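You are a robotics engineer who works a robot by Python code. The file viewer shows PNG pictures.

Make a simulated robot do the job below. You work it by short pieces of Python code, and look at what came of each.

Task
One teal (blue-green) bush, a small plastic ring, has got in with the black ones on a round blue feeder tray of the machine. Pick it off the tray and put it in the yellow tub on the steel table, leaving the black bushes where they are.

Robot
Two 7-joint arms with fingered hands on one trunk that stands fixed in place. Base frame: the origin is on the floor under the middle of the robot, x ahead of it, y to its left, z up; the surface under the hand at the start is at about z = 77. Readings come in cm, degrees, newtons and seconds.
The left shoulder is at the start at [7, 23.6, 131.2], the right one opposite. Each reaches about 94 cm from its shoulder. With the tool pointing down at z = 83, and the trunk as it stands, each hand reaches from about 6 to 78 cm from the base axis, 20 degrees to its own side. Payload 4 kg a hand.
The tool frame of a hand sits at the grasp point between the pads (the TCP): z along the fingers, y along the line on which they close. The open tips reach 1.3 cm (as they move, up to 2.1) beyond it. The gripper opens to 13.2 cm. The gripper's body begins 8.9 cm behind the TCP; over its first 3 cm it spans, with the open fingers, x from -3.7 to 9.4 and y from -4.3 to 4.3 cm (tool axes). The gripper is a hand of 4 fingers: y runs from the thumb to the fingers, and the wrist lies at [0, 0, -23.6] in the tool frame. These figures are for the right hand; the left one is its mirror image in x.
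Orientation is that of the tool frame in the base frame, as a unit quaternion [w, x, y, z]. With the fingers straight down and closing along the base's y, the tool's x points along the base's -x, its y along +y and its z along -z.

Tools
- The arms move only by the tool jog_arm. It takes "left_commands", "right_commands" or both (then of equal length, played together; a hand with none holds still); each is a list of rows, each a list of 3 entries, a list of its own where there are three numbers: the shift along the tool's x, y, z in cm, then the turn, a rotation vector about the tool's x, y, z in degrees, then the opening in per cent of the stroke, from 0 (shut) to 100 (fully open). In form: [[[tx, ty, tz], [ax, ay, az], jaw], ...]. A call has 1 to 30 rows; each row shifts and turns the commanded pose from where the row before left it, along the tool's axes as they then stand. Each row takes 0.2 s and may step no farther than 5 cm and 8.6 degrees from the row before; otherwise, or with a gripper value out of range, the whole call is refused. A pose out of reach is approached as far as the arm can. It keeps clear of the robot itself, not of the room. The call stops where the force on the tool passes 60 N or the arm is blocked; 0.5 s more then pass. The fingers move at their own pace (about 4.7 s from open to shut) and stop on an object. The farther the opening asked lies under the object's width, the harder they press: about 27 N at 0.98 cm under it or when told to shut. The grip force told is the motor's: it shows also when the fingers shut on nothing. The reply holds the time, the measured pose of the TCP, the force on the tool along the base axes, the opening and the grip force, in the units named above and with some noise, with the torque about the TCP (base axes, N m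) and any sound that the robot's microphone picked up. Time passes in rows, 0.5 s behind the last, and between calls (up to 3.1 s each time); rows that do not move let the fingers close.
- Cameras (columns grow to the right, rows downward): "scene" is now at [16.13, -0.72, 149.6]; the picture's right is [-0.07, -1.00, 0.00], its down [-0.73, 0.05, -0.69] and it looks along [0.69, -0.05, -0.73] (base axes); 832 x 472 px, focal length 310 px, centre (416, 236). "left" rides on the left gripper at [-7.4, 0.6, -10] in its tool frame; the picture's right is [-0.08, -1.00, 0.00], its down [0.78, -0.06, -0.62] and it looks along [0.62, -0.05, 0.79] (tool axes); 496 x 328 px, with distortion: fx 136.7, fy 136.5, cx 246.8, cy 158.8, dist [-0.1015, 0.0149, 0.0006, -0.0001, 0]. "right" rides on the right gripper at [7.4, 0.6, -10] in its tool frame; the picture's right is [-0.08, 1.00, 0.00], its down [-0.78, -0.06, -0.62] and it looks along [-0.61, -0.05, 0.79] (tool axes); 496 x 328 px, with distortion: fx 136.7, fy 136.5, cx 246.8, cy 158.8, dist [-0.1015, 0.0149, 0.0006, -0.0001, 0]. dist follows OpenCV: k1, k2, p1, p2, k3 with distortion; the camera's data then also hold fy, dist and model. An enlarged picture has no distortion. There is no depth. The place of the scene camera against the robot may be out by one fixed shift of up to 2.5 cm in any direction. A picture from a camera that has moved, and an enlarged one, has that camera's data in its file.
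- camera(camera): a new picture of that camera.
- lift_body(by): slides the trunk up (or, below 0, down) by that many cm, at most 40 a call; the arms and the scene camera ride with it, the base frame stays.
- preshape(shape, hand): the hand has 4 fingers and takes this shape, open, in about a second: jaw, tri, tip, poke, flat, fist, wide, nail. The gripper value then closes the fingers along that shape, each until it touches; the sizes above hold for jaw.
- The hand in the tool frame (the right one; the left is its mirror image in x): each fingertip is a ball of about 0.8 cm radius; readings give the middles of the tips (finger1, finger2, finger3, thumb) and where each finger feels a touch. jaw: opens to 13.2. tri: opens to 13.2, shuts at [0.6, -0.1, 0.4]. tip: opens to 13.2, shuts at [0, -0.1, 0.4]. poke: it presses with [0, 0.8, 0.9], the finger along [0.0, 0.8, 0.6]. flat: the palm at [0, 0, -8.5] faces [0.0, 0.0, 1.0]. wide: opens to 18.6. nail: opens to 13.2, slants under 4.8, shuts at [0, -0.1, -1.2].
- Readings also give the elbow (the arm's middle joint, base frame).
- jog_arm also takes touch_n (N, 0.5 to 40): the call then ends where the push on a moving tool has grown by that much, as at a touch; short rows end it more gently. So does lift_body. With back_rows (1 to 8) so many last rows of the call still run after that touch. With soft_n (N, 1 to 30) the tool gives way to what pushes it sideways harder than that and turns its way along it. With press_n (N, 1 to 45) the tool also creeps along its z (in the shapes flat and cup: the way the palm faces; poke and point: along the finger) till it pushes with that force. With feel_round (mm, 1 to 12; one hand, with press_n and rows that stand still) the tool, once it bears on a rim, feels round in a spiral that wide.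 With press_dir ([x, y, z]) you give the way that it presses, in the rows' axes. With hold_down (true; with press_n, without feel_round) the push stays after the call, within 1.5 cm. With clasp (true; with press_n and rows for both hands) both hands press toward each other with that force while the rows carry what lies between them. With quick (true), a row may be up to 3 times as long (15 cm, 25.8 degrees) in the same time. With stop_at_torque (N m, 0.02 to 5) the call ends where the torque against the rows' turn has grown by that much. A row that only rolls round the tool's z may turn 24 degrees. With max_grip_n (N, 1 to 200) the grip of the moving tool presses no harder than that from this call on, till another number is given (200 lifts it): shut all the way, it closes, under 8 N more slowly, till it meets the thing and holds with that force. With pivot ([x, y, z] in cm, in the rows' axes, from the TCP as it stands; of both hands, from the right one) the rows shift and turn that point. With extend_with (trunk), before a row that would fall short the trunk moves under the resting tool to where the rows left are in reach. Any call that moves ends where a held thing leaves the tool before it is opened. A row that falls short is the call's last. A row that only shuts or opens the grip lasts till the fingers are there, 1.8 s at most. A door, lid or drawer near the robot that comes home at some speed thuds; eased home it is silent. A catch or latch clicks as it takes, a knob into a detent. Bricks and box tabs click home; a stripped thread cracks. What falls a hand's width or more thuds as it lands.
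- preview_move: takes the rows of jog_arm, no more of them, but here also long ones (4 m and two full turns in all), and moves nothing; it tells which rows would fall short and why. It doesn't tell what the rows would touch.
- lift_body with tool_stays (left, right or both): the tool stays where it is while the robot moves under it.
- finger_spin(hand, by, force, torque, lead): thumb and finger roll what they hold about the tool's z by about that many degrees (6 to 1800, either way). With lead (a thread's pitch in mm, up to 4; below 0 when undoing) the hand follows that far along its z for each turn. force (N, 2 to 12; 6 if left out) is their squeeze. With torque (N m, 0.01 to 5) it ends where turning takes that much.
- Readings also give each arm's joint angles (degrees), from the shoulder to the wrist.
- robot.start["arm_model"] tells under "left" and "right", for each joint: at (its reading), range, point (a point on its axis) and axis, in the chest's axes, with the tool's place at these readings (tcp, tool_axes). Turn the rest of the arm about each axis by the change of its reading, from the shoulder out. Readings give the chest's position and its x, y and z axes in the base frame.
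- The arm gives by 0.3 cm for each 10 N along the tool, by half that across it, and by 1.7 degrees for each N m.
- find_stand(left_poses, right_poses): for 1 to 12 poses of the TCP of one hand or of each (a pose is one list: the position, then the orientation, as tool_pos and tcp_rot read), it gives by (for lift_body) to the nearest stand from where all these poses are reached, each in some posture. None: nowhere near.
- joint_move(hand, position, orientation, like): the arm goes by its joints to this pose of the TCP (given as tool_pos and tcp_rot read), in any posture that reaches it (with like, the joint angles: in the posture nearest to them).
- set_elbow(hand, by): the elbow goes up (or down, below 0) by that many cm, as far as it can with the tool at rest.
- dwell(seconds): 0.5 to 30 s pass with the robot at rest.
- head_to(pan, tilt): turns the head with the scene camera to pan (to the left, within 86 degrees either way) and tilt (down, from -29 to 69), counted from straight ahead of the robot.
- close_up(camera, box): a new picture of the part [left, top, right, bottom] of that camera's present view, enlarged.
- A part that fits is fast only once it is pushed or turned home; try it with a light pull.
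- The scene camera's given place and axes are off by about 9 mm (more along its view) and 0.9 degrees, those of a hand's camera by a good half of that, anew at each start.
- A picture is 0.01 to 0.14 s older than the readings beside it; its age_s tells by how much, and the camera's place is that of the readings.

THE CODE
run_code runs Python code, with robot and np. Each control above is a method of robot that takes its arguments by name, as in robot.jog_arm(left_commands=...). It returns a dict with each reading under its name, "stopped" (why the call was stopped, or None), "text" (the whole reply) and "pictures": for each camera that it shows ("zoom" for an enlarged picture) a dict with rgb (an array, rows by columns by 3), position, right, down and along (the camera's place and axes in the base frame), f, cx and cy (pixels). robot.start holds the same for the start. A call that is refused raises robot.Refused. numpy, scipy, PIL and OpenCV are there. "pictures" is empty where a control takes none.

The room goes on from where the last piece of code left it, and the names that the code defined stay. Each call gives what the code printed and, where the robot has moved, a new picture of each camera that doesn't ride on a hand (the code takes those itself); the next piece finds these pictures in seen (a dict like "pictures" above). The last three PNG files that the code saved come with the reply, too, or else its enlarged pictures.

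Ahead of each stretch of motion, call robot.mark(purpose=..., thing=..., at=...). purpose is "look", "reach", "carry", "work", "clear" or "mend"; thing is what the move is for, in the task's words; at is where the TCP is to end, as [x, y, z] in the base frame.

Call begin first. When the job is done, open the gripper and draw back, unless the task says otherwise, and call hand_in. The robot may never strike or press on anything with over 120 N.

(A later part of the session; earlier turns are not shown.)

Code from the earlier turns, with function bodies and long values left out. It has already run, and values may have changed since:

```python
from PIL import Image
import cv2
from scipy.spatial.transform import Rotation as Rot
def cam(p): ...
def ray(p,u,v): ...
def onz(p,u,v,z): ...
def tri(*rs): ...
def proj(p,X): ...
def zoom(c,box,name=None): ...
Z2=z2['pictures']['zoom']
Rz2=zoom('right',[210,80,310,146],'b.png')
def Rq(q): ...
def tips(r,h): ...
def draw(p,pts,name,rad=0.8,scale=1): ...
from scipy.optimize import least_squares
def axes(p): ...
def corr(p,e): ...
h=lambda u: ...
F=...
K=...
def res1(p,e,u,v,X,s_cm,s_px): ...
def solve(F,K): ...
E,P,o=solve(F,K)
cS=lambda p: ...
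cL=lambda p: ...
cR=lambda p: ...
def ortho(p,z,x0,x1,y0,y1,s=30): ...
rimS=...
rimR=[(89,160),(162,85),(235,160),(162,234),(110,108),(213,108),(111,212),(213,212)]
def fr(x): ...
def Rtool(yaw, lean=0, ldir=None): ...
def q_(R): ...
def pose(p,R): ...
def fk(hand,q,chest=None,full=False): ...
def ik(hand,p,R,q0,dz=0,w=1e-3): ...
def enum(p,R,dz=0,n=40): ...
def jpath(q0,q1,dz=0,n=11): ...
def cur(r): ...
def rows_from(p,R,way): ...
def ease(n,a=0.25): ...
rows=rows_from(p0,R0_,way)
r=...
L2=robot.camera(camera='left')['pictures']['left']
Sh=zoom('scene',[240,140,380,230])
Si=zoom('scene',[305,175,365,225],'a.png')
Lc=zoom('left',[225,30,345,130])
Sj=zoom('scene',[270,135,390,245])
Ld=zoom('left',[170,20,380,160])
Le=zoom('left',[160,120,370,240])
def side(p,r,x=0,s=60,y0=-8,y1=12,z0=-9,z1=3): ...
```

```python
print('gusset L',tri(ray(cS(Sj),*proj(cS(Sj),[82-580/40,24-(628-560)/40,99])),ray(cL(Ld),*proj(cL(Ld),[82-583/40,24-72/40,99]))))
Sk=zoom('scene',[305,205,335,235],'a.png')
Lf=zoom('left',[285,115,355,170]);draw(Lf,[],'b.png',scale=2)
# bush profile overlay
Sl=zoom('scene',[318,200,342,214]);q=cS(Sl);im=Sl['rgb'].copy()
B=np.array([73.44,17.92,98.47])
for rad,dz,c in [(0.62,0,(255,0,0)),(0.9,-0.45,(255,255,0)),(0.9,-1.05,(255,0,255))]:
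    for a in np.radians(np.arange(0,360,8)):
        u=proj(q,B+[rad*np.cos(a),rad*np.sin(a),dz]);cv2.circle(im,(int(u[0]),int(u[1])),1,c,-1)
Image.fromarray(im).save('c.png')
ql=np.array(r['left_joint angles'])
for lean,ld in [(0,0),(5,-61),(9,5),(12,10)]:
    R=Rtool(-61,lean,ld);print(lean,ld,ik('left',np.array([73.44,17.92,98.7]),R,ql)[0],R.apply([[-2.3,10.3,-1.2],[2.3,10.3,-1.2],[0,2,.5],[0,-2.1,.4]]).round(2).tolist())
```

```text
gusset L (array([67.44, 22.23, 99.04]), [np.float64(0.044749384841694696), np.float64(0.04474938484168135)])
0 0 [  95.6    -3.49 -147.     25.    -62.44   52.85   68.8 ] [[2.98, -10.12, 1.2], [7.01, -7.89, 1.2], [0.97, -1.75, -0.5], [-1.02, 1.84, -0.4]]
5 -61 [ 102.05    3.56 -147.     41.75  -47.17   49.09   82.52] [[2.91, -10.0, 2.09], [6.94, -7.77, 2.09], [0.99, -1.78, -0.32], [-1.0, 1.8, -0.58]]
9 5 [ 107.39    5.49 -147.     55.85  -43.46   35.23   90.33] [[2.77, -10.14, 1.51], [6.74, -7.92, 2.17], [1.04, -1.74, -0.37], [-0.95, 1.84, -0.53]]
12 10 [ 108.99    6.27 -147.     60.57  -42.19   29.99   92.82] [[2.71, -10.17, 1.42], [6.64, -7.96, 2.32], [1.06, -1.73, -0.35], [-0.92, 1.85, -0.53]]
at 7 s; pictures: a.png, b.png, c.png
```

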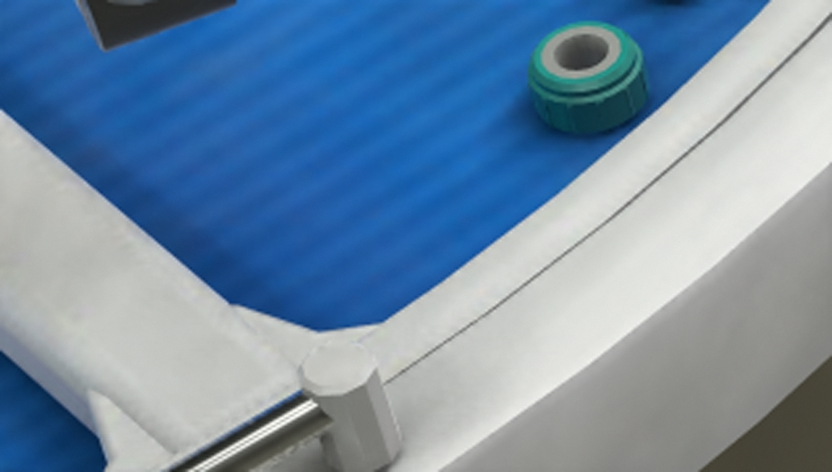

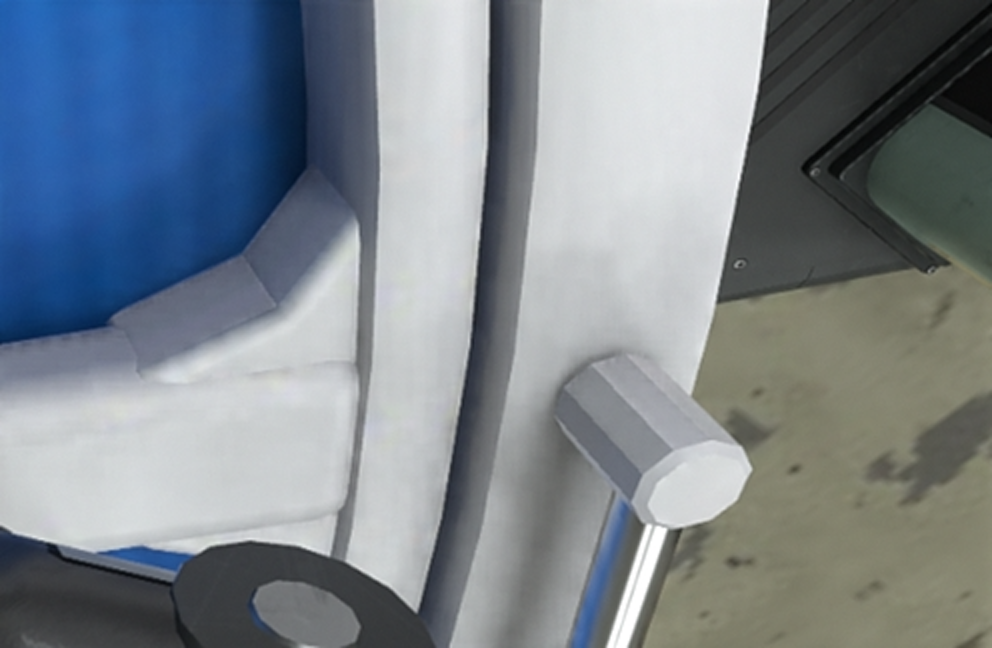

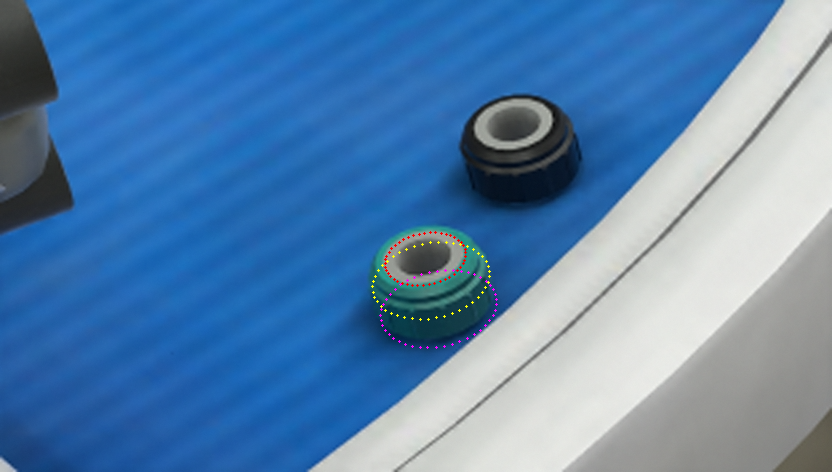

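```python
RG=Rtool(-58,8.4,15);jaw=2.6/13.2*100
mid=np.array([0,-0.07,0.45])
G=np.array([73.44,17.92,97.5+0.8])-RG.apply(mid)
robot.mark(purpose='reach',thing='teal bush',at=[float(a) for a in G])
r=robot.preshape(shape='tip',hand='left')
def slerp(A,Bq,t): return A*Rot.from_rotvec((A.inv()*Bq).as_rotvec()*t)
p0,Ra_=cur(r);H=G+[-0.1,0,2.8]
rows=rows_from(p0,Ra_,[(p0+(H-p0)*[t,t,t**3],slerp(Ra_,RG,t),jaw) for t in ease(19)])
print(robot.preview_move(left_commands=rows)['text'])
r=robot.jog_arm(left_commands=rows);print(H,q_(RG));print(r['text'])
Lg=zoom('left',[170,90,340,200]);draw(cL(Lg),list(tips(r,'left'))+[B],'a.png',scale=2)
Sm=zoom('scene',[295,170,385,230]);draw(cS(Sm),list(tips(r,'left'))+[B],'b.png')
```

```text
every row is in reach
left fingertips at the last pose, as now bent (base frame): [[76.2, 7.7, 102.8], [76.7, 11.7, 101.2], [80.1, 10.2, 103.5], [69.0, 24.0, 100.8]]
[ 73.31  17.84 101.55] [0.001278182783005316, 0.9586802057606205, 0.2748971254201625, 0.07322704259547198]
t: 13.1
left_tool_pos: [72.93, 17.91, 101.56]
left_tcp_rot: [0.001, 0.958, 0.277, 0.075]
left_wrist_force: [0.5, 1.2, 0.0]
left_wrist_torque: [-0.01, -0.03, 0.02]
left_width: 2.69
left_grip_force: 0.1
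left_shape: tip
left_fingertips: [[-2.34, 10.01, -0.93], [-0.01, 2.16, 0.43], [2.31, 10.16, -1.2], [-0.05, -2.21, 0.25]]
left_joint angles: [104.6, 9.4, -127.5, 51.7, -65.2, 25.1, 78.0]
left_elbow: [41.05, 26.65, 138.23]
right_tool_pos: [51.99, -20.92, 120.75]
right_tcp_rot: [-0.002, 0.001, 1.0, 0.002]
right_wrist_force: [0.0, -0.1, -0.5]
right_wrist_torque: [0.03, 0.01, 0.01]
right_width: 13.21
right_grip_force: 0.2
right_shape: jaw
right_fingertips: [[2.3, 7.34, 0.54], [-0.04, 7.42, 0.44], [-2.37, 7.39, 0.49], [0.06, -7.49, 0.37]]
right_joint angles: [-45.2, 146.3, 62.7, 100.3, -83.9, 35.4, 59.7]
right_elbow: [29.82, -40.68, 151.58]
left joints allow a turn about the tool's z of: [260.0, -110.0]
trunk travel left (down, up): [-79.1, 14.9]
chest position: [0.59, -0.04, 131.01]
chest axes: [[1.0, 0.0, -0.0042], [0.0, 1.0, 0.0003], [0.0042, -0.0003, 1.0]]
head pan, tilt: [-3.9, 46.4]
at 13 s; pictures: scene, a.png, b.png
```

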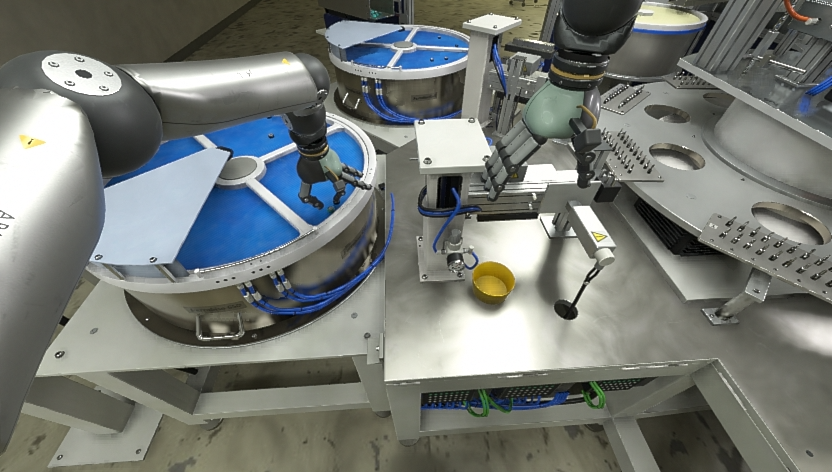

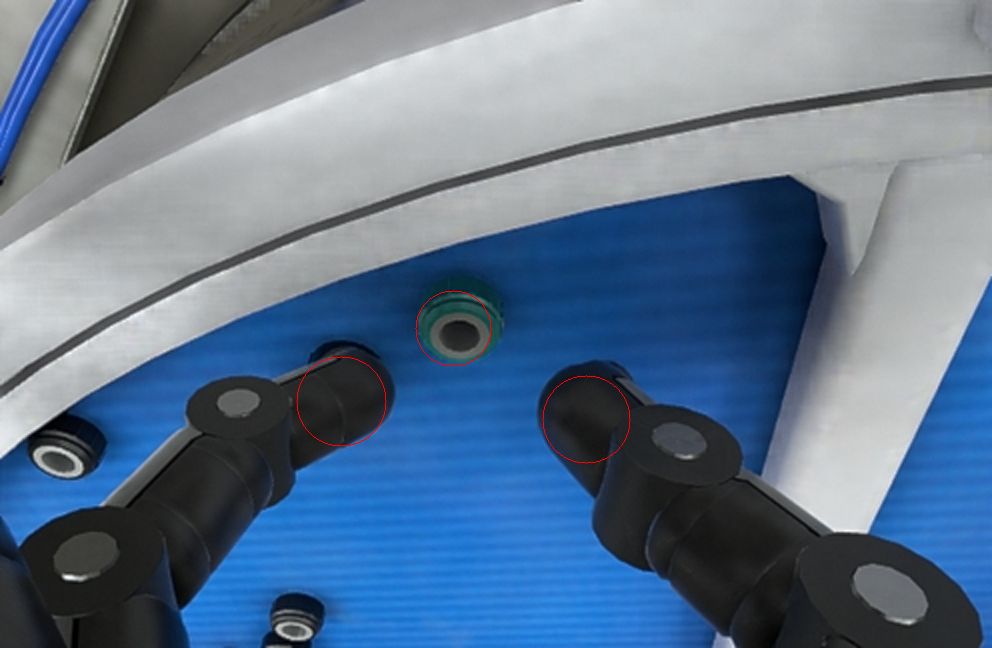

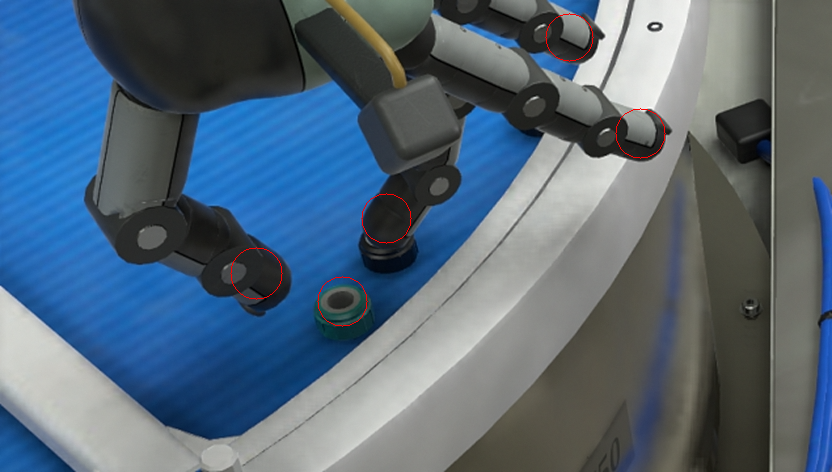

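```python
r_h=r;pp,Rr=cur(r)
F2=dict(F)
F2['teal']=[('S',Sm,341,298),('L',Lc,h(418),h(391)),('L',Lg,h(459),h(336)),('S',Sl,425,258)]
F2['black']=[('S',Sl,513,123),('L',Lc,h(308),h(207))]
F2['black2']=[('S',Sh,491,187),('L',L2,h(253),h(73)),('L',Lg,h(294),h(626))]
F2['black4']=[('S',Si,612,74),('L',Lg,h(58),h(461))]
F2['post']=F['post']+[('L',Lf,h(697),h(484)),('S',Sk,338,368)]
F2['fdip']=[('S',Sm,439,186),('L',Lg,h(238),h(403))]
F2['tdip']=[('S',Sm,233,272),('L',Lg,h(680),h(439))]
F2['tpip']=[('S',Sm,151,237),('L',Lg,h(891),h(594))]
F2['ftip']=[('S',Sm,386,222),('L',Lg,h(349),h(391))]
F2['ttip']=[('S',Sm,263,284),('L',Lg,h(586),h(411))]
E2,P2,o2=solve(F2,K)
for k in ('fdip','tdip','tpip','ftip','ttip','teal','black'): print(k,Rr.inv().apply(P2[k]-pp))
print(o2.fun[18:].round(1))
Image.fromarray(side(corr(Lg,E2['L']),r,y1=8,z0=-6)).save('a.png')
Image.fromarray(side(corr(Sm,E2['S']),r,y1=8,z0=-6)).save('b.png')
```

```text
chi2 36.658478319494186 77 {'S': array([-1.03,  0.81, -2.03, -0.36, -0.09, -0.15]), 'L': array([-0.35, -0.51, -0.45,  0.42, -0.05,  0.23]), 'R': array([-0.03,  0.07, -0.13,  0.15,  0.29, -0.57])}
post [ 63.69  19.59 101.46] [0.05 0.05 0.09]
bolt1 [65.3  -5.37 78.72] [0.15 0.09 0.27]
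bolt2 [ 65.27 -15.35  78.65] [0.17 0.11 0.29]
fit [ 63.19 -16.39  92.87] [0.13 0.09 0.19]
bush [72.51 24.49 98.59] [0.16 0.14 0.18]
disc [56.75 14.37 74.38] [0.13 0.11 0.29]
nut [50.75 10.63 74.96] [0.12 0.1  0.28]
corner [38.48  5.79 77.24] [0.09 0.1  0.26]
brk [43.39 10.3  74.87] [0.1  0.1  0.28]
cover [ 51.9   42.39 105.9 ] [0.1  0.11 0.15]
post2 [ 53.33  40.79 101.32] [0.11 0.12 0.17]
hole [ 53.27 -42.09  77.18] [0.18 0.25 0.39]
teal [73.47 17.98 98.54] [0.07 0.05 0.11]
black [76.55 16.93 98.55] [0.07 0.06 0.14]
black2 [87.2  21.39 98.51] [0.2  0.1  0.19]
black4 [84.43 12.54 97.79] [0.68 0.09 0.48]
fdip [ 73.98  14.28 102.51] [1.33 0.31 1.14]
tdip [ 70.18  19.93 102.65] [0.15 0.12 0.18]
tpip [ 68.72  21.38 105.36] [0.1  0.1  0.12]
ftip [ 73.92  16.08 101.19] [0.56 0.2  0.54]
ttip [ 71.82  19.74 100.81] [0.2  0.13 0.22]
fdip [-0.91  3.67 -0.93]
tdip [-1.07 -3.12 -1.39]
tpip [-1.13 -5.01 -4.23]
ftip [-0.2   2.06  0.43]
ttip [-0.06 -2.17  0.65]
teal [0.05 0.1  3.07]
black [2.07 2.62 3.46]
[ 0.3  0.5  0.4 -0.1 -0.2 -0.7 -0.3  0.6 -0.1 -0.8  0.1  0.1 -0.3  0.3
 -0.1  0.7 -0.4  0.9  0.8 -0.2  0.2 -0.   0.5  0.4  0.2 -0.3  0.7 -0.3
  0.1  0.4  0.1  0.4  0.2  0.  -0.1 -0.   0.1  0.1  0.4  0.  -0.4 -0.
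  0.2  0.1  0.  -0.1 -0.2  0.2 -0.1 -0.  -0.  -0.4 -0.3 -0.3 -0.3 -0.6
 -0.3 -0.1  0.5 -0.3  0.2  0.  -0.3  0.2 -0.1 -0.2 -0.3  0.1 -0.7  0.3
  0.1  0.3 -0.1  0.3 -0.3 -0.8 -0.3 -0.8  0.  -0.  -0.   0.  -0.2  0.9
 -0.2  0.1 -0.6  0.6 -0.  -0.1 -0.  -0.1 -0.3  0.1 -0.3 -0.1 -0.  -0.
 -0.  -0.  -0.1 -0.4  0.1 -0.4  0.5  0.3  0.3  0.6 -0.7 -0.9 -0.2 -1.2
  0.8 -0.4  0.4  0.4 -0.3  0.3 -0.2  0.3  1.3 -0.2 -1.2 -0.2 -0.7  0.4
  0.1 -0.   0.7 -0.1  0.6  0.4  0.1 -0.1 -0.   0.5 -0.3  0.5 -0.2  0.2]
at 13 s; pictures: a.png, b.png
```

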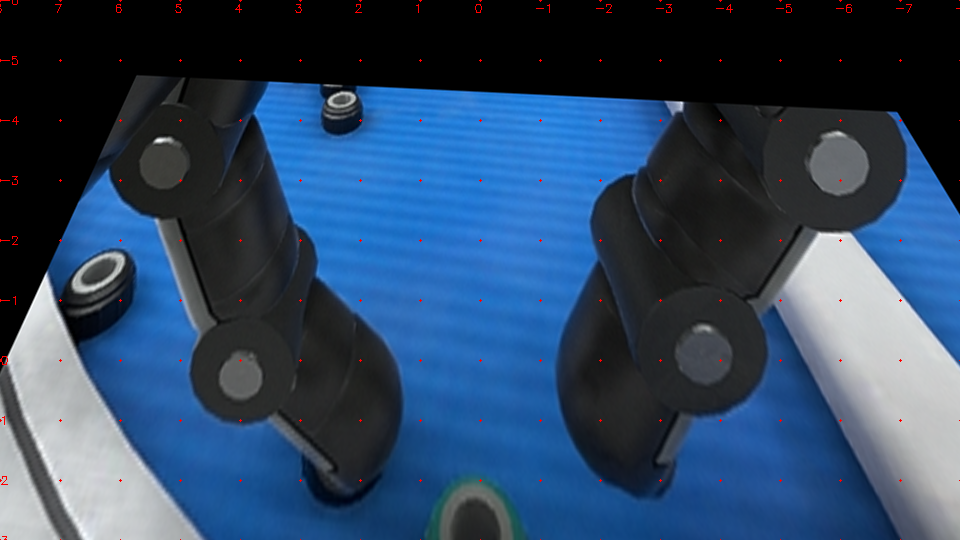

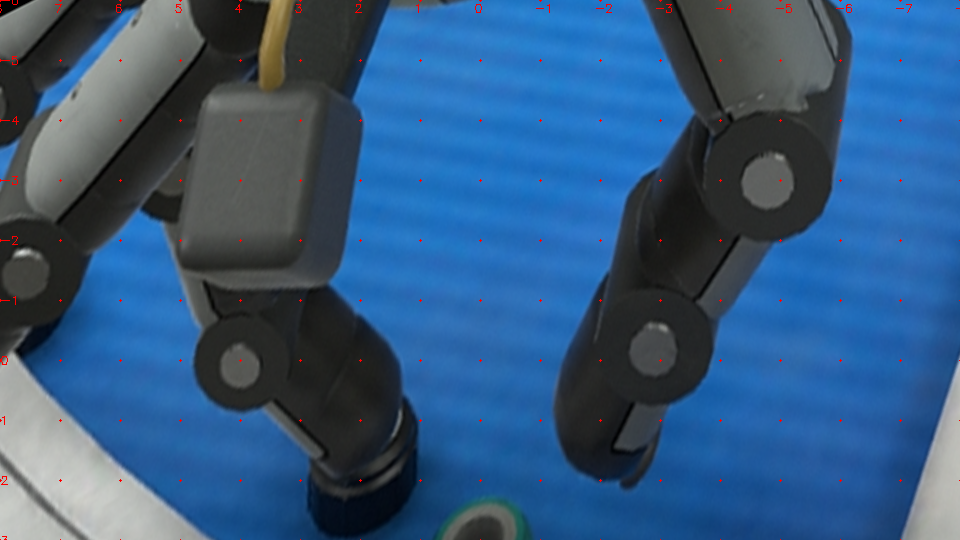

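```python
E=E2;B=P2['teal'];BK=P2['black']
eL=[(Lc,h(u),h(v)) for u,v in [(512,2),(538,100),(566,220),(596,385),(610,520),(613,640)]]+[(Lg,h(u),h(v)) for u,v in [(30,430),(130,365),(300,291),(450,246),(600,209),(780,177)]]
def fr(x): return [np.hypot(*(onz(cL(p),u,v,x[2])[:2]-x[:2]))-x[3] for p,u,v in eL]
t=least_squares(fr,[90,44,99.2,34]);print(t.x,t.fun);RC=t.x
def d_rim(X):
    a=RC[3]-np.hypot(X[:,0]-RC[0],X[:,1]-RC[1]);b=X[:,2]-RC[2]
    a=np.maximum(a,-a-4.3)
    return np.where((a>0)&(b>0),np.hypot(a,b),np.maximum(a,b))
def d_bush(X,C):
    a=np.hypot(X[:,0]-C[0],X[:,1]-C[1])-0.9;b=X[:,2]-C[2]
    return np.where((a>0)&(b>0),np.hypot(a,b),np.maximum(a,b))
def clear(yaw,side_,along,gap,off=0):
    R=Rtool(yaw,np.hypot(side_,along),yaw+np.degrees(np.arctan2(side_,along)))
    tip=np.array([B[0],B[1],97.55+.8])+np.r_[R.apply([off,1.7+gap,0])[:2],0]
    link=tip+R.apply(np.r_[np.linspace([0,0,0],[0,1.5,-1.38],10),np.linspace([0,1.5,-1.38],[0,2.6,-4.5],10)])
    a=np.radians(np.arange(0,360,10));hous=tip+R.apply(np.c_[a*0-.93,1.5+.76*np.cos(a),-1.38+.76*np.sin(a)])
    sp=tip+R.apply([[-2.3,8.1,-1.45],[2.3,8.1,-1.5]])
    return np.r_[d_rim(link).min()-.8,d_rim(hous).min(),d_bush(link,BK).min()-.8,d_rim(sp)-.8]
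for yaw in (-62,-58,-55,-52,-49):
    for sd,al in ((8,2.5),(4,3),(0,4)): print(yaw,sd,al,clear(yaw,sd,al,.22))
```

```text
[90.92 45.39 99.43 35.08] [-0.03 -0.02 -0.01  0.01  0.02  0.02 -0.02  0.05  0.03 -0.03 -0.02 -0.02]
-62 8 2.5 [-0.07 -0.34  0.57  0.17  0.27]
-62 4 3 [ 0.02 -0.25  0.56  0.22  0.2 ]
-62 0 4 [ 0.12 -0.17  0.54  0.36  0.18]
-58 8 2.5 [ 0.1  -0.21  0.43 -0.2   0.27]
-58 4 3 [ 0.2  -0.15  0.41 -0.07  0.2 ]
-58 0 4 [ 0.3  -0.05  0.38  0.16  0.18]
-55 8 2.5 [ 0.24 -0.1   0.31 -0.4   0.27]
-55 4 3 [ 0.34 -0.04  0.29 -0.17  0.2 ]
-55 0 4 [0.45 0.07 0.27 0.13 0.18]
-52 8 2.5 [ 0.39  0.02  0.2  -0.42  0.27]
-52 4 3 [ 0.49  0.13  0.18 -0.17  0.2 ]
-52 0 4 [0.59 0.22 0.16 0.13 0.18]
-49 8 2.5 [ 0.54  0.2   0.09 -0.42  0.3 ]
-49 4 3 [ 0.64  0.28  0.07 -0.17  0.25]
-49 0 4 [0.75 0.38 0.04 0.13 0.28]
at 13 s; pictures: none, as the robot has not moved
```

```python
print(clear(-53,1,5,.25))
RG=Rtool(-53,5.1,-53+11);jaw=2.28/13.2*100
mid=np.array([0,0.02,0.36]);G=np.array([B[0],B[1],97.55+0.88])-RG.apply(mid)
robot.mark(purpose='reach',thing='teal bush',at=[float(a) for a in G])
p0,Ra_=cur(r);H=G+[0,0,1.25]
rows=rows_from(p0,Ra_,[(p0+(H-p0)*[t,t,t**1.5],slerp(Ra_,RG,t),jaw) for t in ease(5)])
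print(robot.preview_move(left_commands=rows+[[[0,0,1.5],[0,0,0],jaw]])['text'])
r=robot.jog_arm(left_commands=rows,touch_n=4);print(H,q_(RG));print(r['text'])
def look(tag=''):
    a=zoom('left',[190,110,310,190]);draw(cL(a),list(tips(r,'left')),'a.png',scale=2)
    b=zoom('scene',[305,180,375,225]);draw(cS(b),list(tips(r,'left')),'b.png');return a,b
Lh,Sn=look();pp,Rr=cur(r);print(tips(r,'left'),proj(cL(Lh),B)*2+.5,proj(cS(Sn),B))
```

```text
[0.53 0.15 0.2  0.23 0.36]
every row is in reach
left fingertips at the last pose, as now bent (base frame): [[77.6, 8.4, 100.3], [74.8, 16.0, 98.2], [81.3, 11.1, 100.6], [72.2, 19.5, 98.0]]
[ 73.44  18.01 100.04] [0.03872317341968012, 0.9473846024398488, 0.31699045374470586, 0.02190851740589923]
t: 14.9
left_tool_pos: [73.4, 17.91, 100.05]
left_tcp_rot: [0.037, 0.948, 0.315, 0.022]
left_wrist_force: [0.4, -0.1, 0.5]
left_wrist_torque: [0.01, 0.03, 0.0]
left_width: 2.13
left_grip_force: 0.0
left_shape: tip
left_fingertips: [[-2.27, 9.92, -0.94], [-0.05, 1.88, 0.45], [2.3, 10.27, -1.23], [0.03, -2.05, 0.42]]
left_joint angles: [99.9, 5.6, -130.5, 37.4, -65.6, 37.3, 74.9]
left_elbow: [41.61, 24.26, 135.3]
right_tool_pos: [52.0, -20.94, 120.75]
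right_tcp_rot: [-0.001, 0.001, 1.0, 0.003]
right_wrist_force: [-0.2, -0.1, -0.5]
right_wrist_torque: [0.01, 0.0, 0.04]
right_width: 13.21
right_grip_force: 0.2
right_shape: jaw
right_fingertips: [[2.3, 7.34, 0.54], [-0.04, 7.42, 0.44], [-2.37, 7.39, 0.49], [0.06, -7.49, 0.37]]
right_joint angles: [-45.1, 146.3, 62.7, 100.3, -83.9, 35.4, 59.7]
right_elbow: [29.82, -40.68, 151.58]
left joints allow a turn about the tool's z of: [260.0, -110.0]
trunk travel left (down, up): [-79.1, 14.9]
chest position: [0.61, -0.06, 131.01]
chest axes: [[1.0, 0.0, -0.0043], [0.0, 1.0, 0.0005], [0.0043, -0.0005, 1.0]]
head pan, tilt: [-3.9, 46.4]
[[ 77.43   8.68 101.78]
 [ 74.51  16.35  99.76]
 [ 81.28  11.15 102.18]
 [ 72.23  19.54  99.46]] [508.34 352.31] [315.73 293.69]
at 15 s; pictures: scene, a.png, b.png
```

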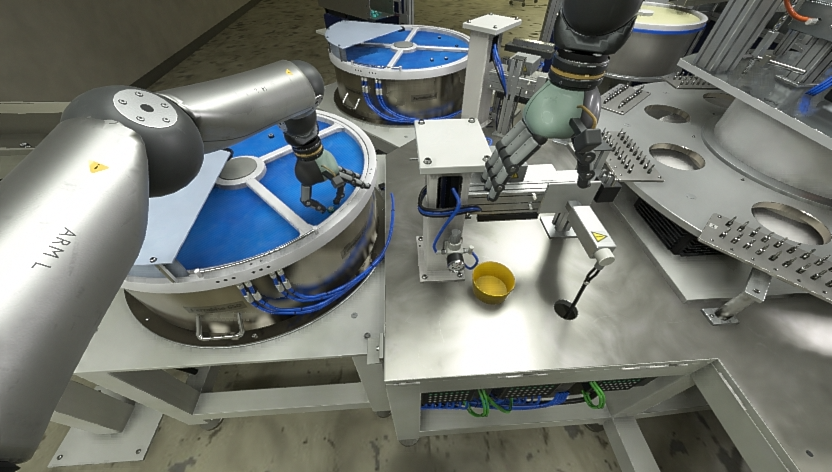

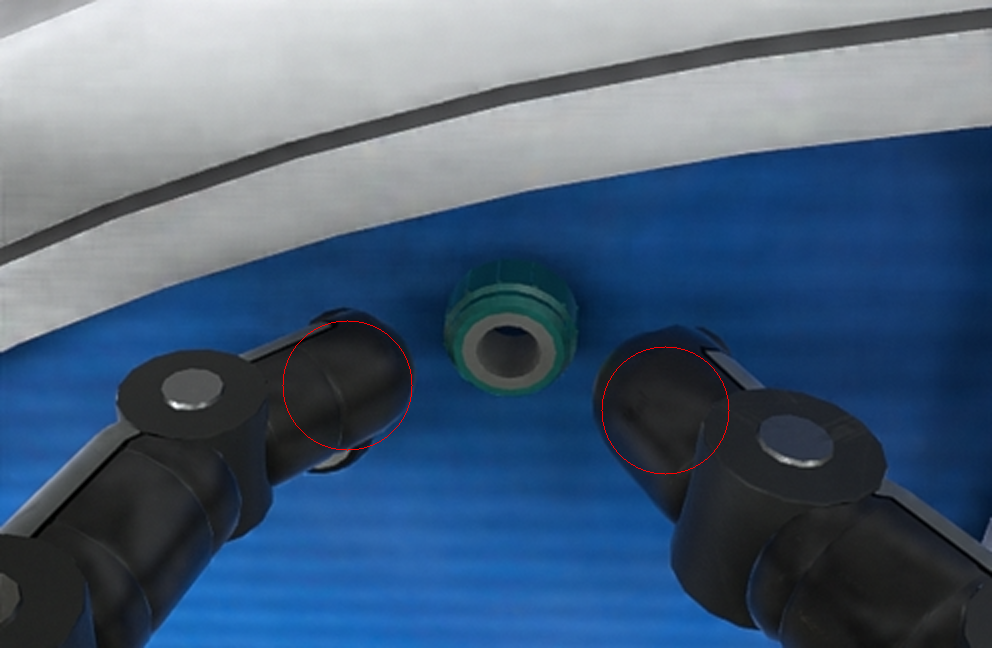

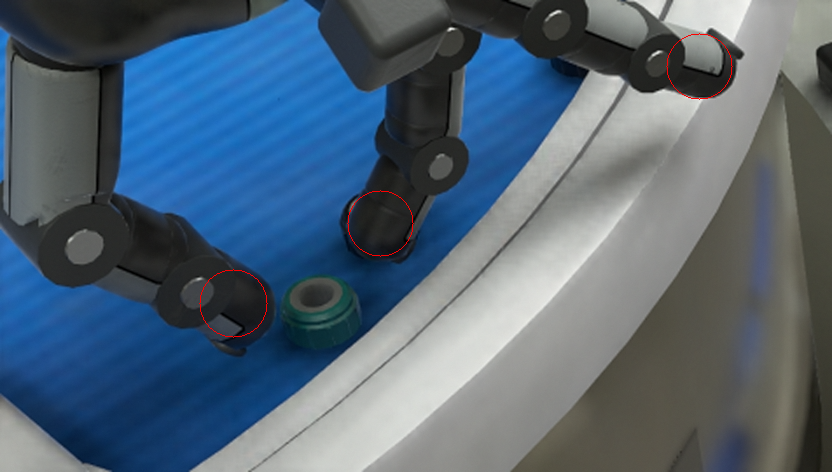

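```python
RG=Rtool(-53,3.3,-53+11);G=np.array([B[0],B[1],98.3])-RG.apply([0,0,0.42])
p0,Ra_=cur(r)
way=[(p0+(G-p0)*[min(1,2.5*t),min(1,2.5*t),t],slerp(Ra_,RG,min(1,2*t)),jaw) for t in (0.2,0.4,0.55,0.66,0.75,0.84,0.92,1.0)]
r=robot.jog_arm(left_commands=rows_from(p0,Ra_,way),touch_n=2.5);print(G);print(r['text'][:600]);print(r['stopped'])
Li,So=look();print(tips(r,'left'),proj(cL(Li),B)*2+.5,proj(cS(So),B))
```

```text
[73.45 17.99 98.72]
t: 16.9
left_tool_pos: [73.58, 18.0, 99.1]
left_tcp_rot: [0.024, 0.949, 0.316, 0.013]
left_wrist_force: [-0.1, -0.1, 0.5]
left_wrist_torque: [0.01, -0.01, 0.02]
left_width: 2.17
left_grip_force: 0.1
left_shape: tip
left_fingertips: [[-2.27, 9.92, -0.94], [-0.05, 1.88, 0.45], [2.3, 10.27, -1.23], [0.03, -2.05, 0.42]]
left_joint angles: [97.9, 1.6, -136.0, 31.2, -65.5, 43.0, 74.0]
left_elbow: [41.83, 22.31, 133.83]
right_tool_pos: [51.89, -20.97, 120.85]
right_tcp_rot: [-0.002, 0.001, 1.0, 0.003]
right_wrist_force: [0.5, 1.2, 0.3]
right_wrist_torque: [-0.01, 0.01, -0.01]
right_width: 13.21
right
stopped in row 8 (left hand): the force on the tool changed by as much as was asked; the commanded pose now lies on the row's line, as far along as the tool got
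[[ 77.66   8.74 100.55]
 [ 74.68  16.45  98.75]
 [ 81.52  11.22 100.9 ]
 [ 72.39  19.64  98.57]] [501.68 382.7 ] [315.2  293.58]
at 17 s; pictures: scene, a.png, b.png
```

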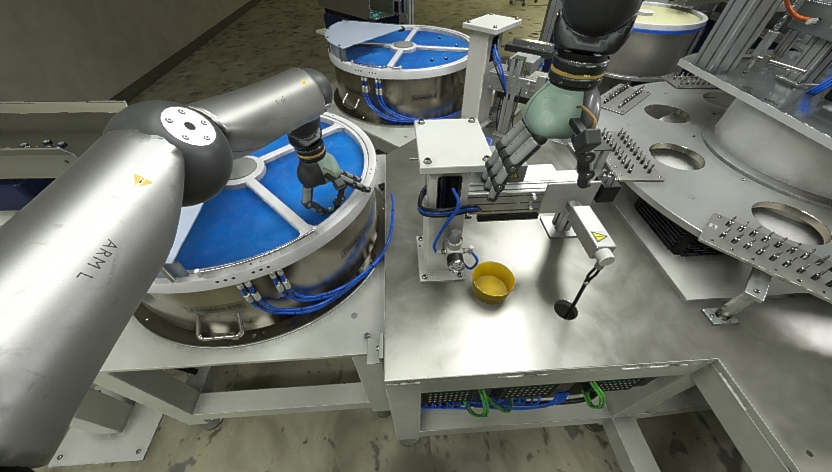

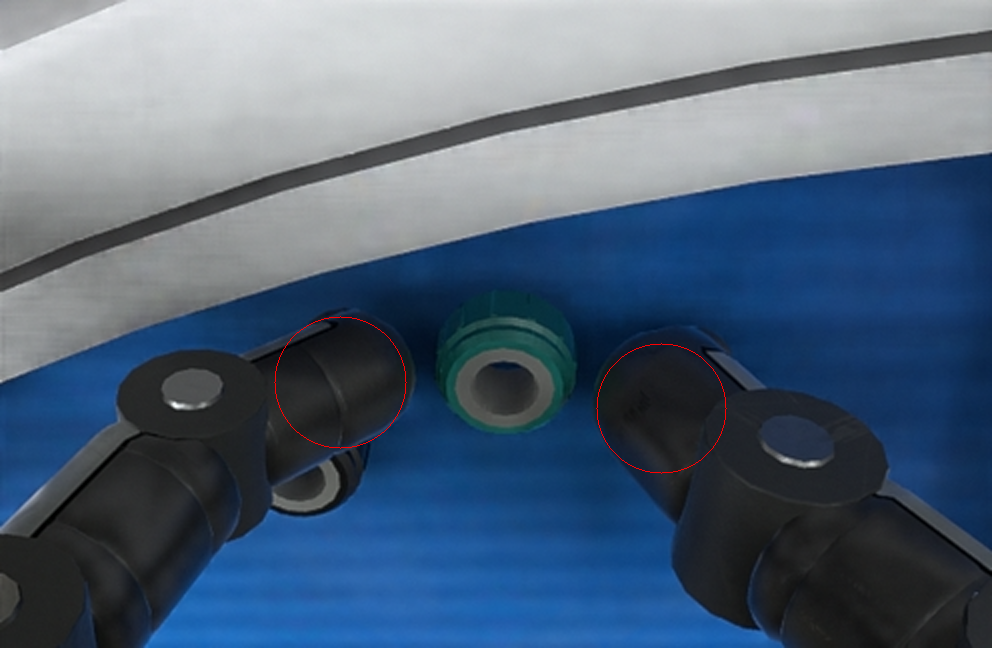

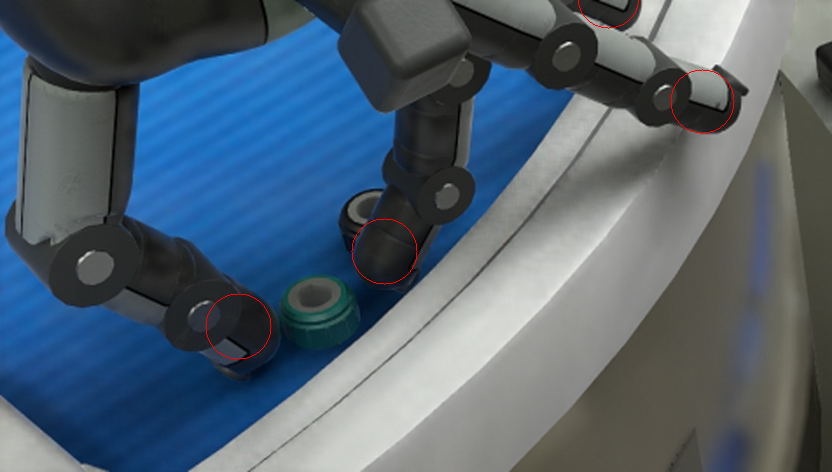

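```python
r=robot.jog_arm(left_commands=[[[-0.1,0,0.08],[0,0,0],jaw]]+[[[0,0,0],[0,0,0],0]]*2,max_grip_n=5)
def show(r): print('\n'.join(l for l in r['text'].split('\n') if not l.startswith(('right','chest','head','trunk'))))
show(r);Li,So=look()
```

```text
t: 18.6
left_tool_pos: [73.54, 17.68, 99.22]
left_tcp_rot: [0.027, 0.949, 0.314, 0.014]
left_wrist_force: [0.4, -1.5, 3.0]
left_mean force: [0.04, -0.32, 2.37]
left_wrist_torque: [-0.17, -0.17, -0.05]
left_width: 1.21
left_grip_force: 4.8
left_shape: tip
left_fingertips: [[-2.29, 9.35, -0.34], [0.04, 1.28, 0.45], [2.32, 9.2, -0.34], [-0.02, -1.6, 0.32]]
left_touch: [[-1.78, 8.96, 0.06], [0.02, 0.72, 0.69], [2.24, 9.0, 0.36], [-0.02, -0.88, 0.65]]
left_joint angles: [98.0, 2.0, -134.9, 31.9, -65.5, 42.0, 74.0]
left_elbow: [41.75, 22.54, 134.23]
left joints allow a turn about the tool's z of: [260.0, -110.0]
at 19 s; pictures: scene, a.png, b.png
```

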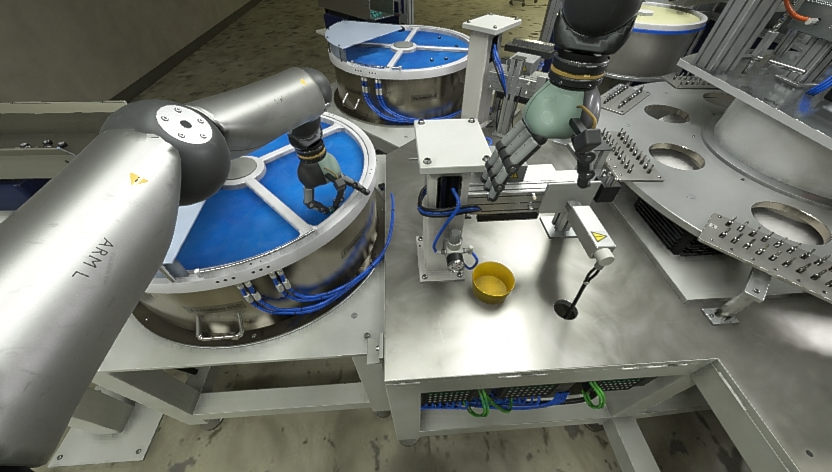

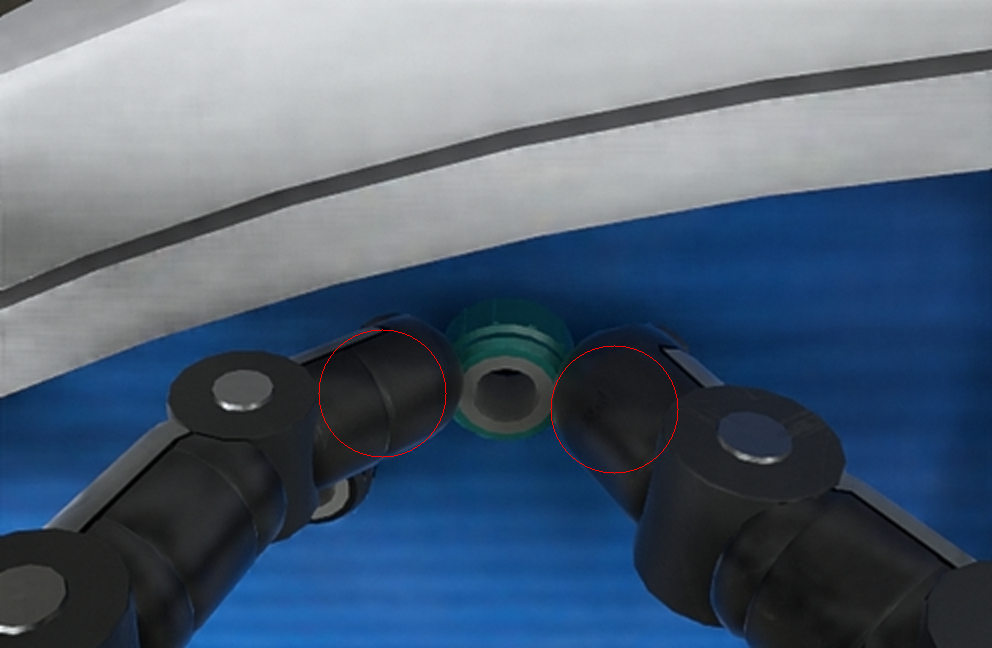

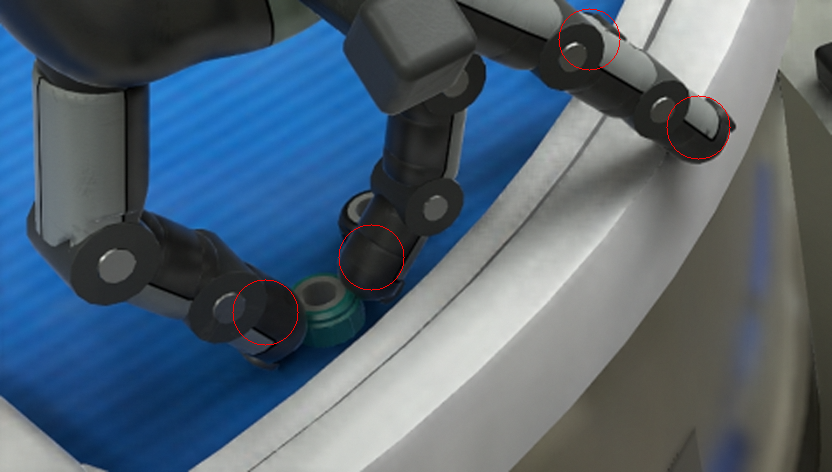

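```python
robot.mark(purpose='carry',thing='teal bush',at=[60.5,-23.5,79.5])
p0,Ra_=cur(r)
r=robot.jog_arm(left_commands=rows_from(p0,Ra_,[(p0+[0,0,d],Ra_,0) for d in (0.3,0.8,1.4,1.9)]))
show(r);Li,So=look()
```

```text
t: 19.9
left_tool_pos: [73.43, 17.9, 101.02]
left_tcp_rot: [0.026, 0.948, 0.316, 0.014]
left_wrist_force: [0.0, 0.1, 0.0]
left_wrist_torque: [0.03, -0.05, -0.03]
left_width: 1.21
left_grip_force: 5.0
left_shape: tip
left_fingertips: [[-2.28, 8.3, 0.07], [0.04, 1.28, 0.45], [2.28, 8.69, -0.03], [-0.02, -1.6, 0.32]]
left_touch: [-, [0.05, 0.72, 0.73], -, [-0.06, -0.95, 0.75]]
left_joint angles: [99.9, 1.9, -135.4, 32.3, -67.2, 43.2, 73.4]
left_elbow: [41.72, 22.62, 134.91]
left joints allow a turn about the tool's z of: [260.0, -110.0]
at 20 s; pictures: scene, a.png, b.png
```

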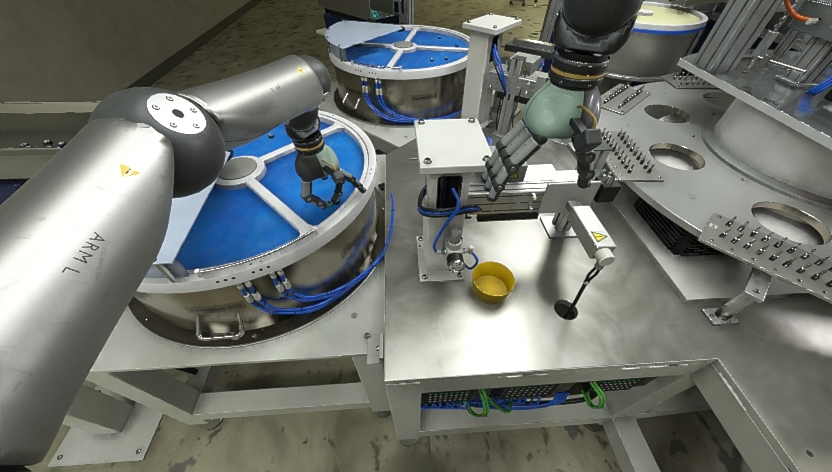

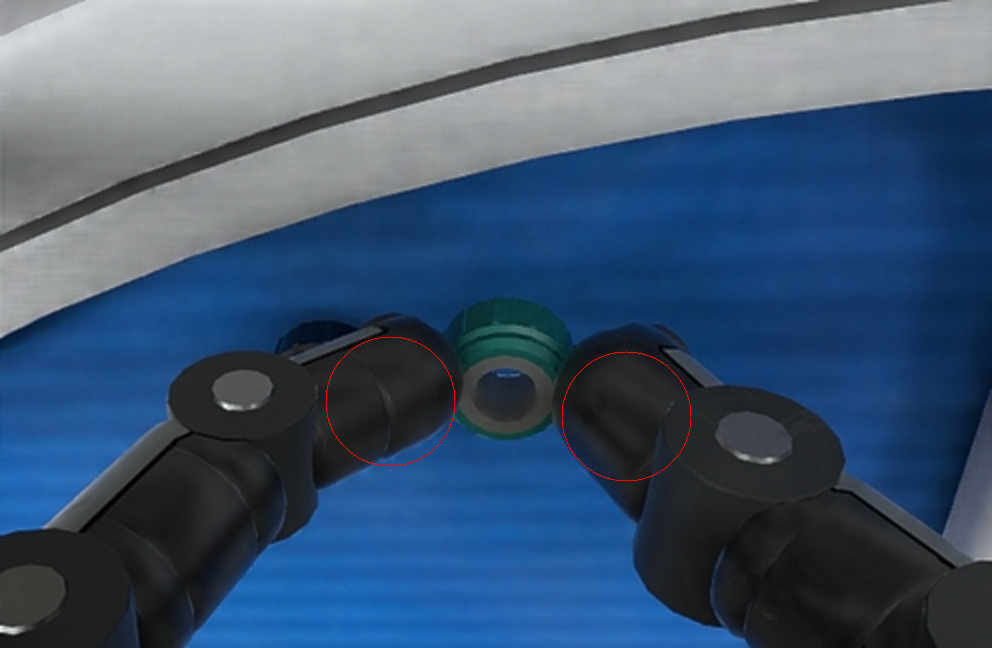

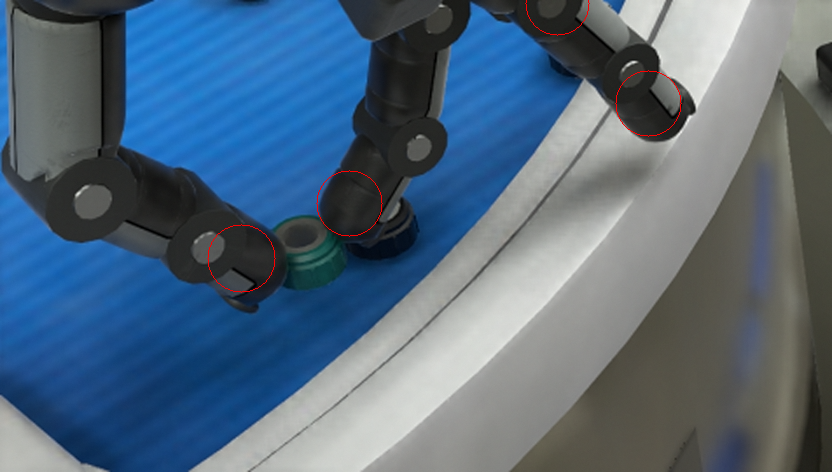

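```python
c=robot.camera(camera='left');print(c['text'][:500]);L3=c['pictures']['left']
Sp=zoom('scene',[270,110,400,230],'a.png')
Sq=zoom('scene',[420,230,540,315],'b.png')
Rq2=zoom('right',[210,80,330,190]);draw(Rq2,[],'c.png',scale=2)
def fr(x):
    return [np.hypot(*(onz(cS(Z2),u,v,x[2])[:2]-x[:2]))-x[3] for u,v in rimS]+[np.hypot(*(onz(cR(Rz2),u,v,x[2])[:2]-x[:2]))-x[3] for u,v in rimR]
TUB=least_squares(fr,[60,-23,84,6]).x;print(TUB,proj(cS(Sq),TUB[:3]))
print('floor',[onz(cR(Rz2),u,v,77.5) for u,v in [(108,143),(218,143),(163,198),(163,88)]])
print('hose',tri(ray(cS(Z2),398,196),ray(cR(Rz2),226,212)))
```

```text
taken
[ 60.74 -23.21  82.86   5.55] [490.53 264.93]
floor [array([ 60.47, -27.79,  77.5 ]), array([ 61.11, -18.62,  77.5 ]), array([ 65.5 , -23.62,  77.5 ]), array([ 56.55, -22.83,  77.5 ])]
hose (array([ 63.86, -18.63,  84.8 ]), [np.float64(0.30226770199214625), np.float64(0.30226770199214453)])
at 20 s; pictures: a.png, b.png, c.png
```

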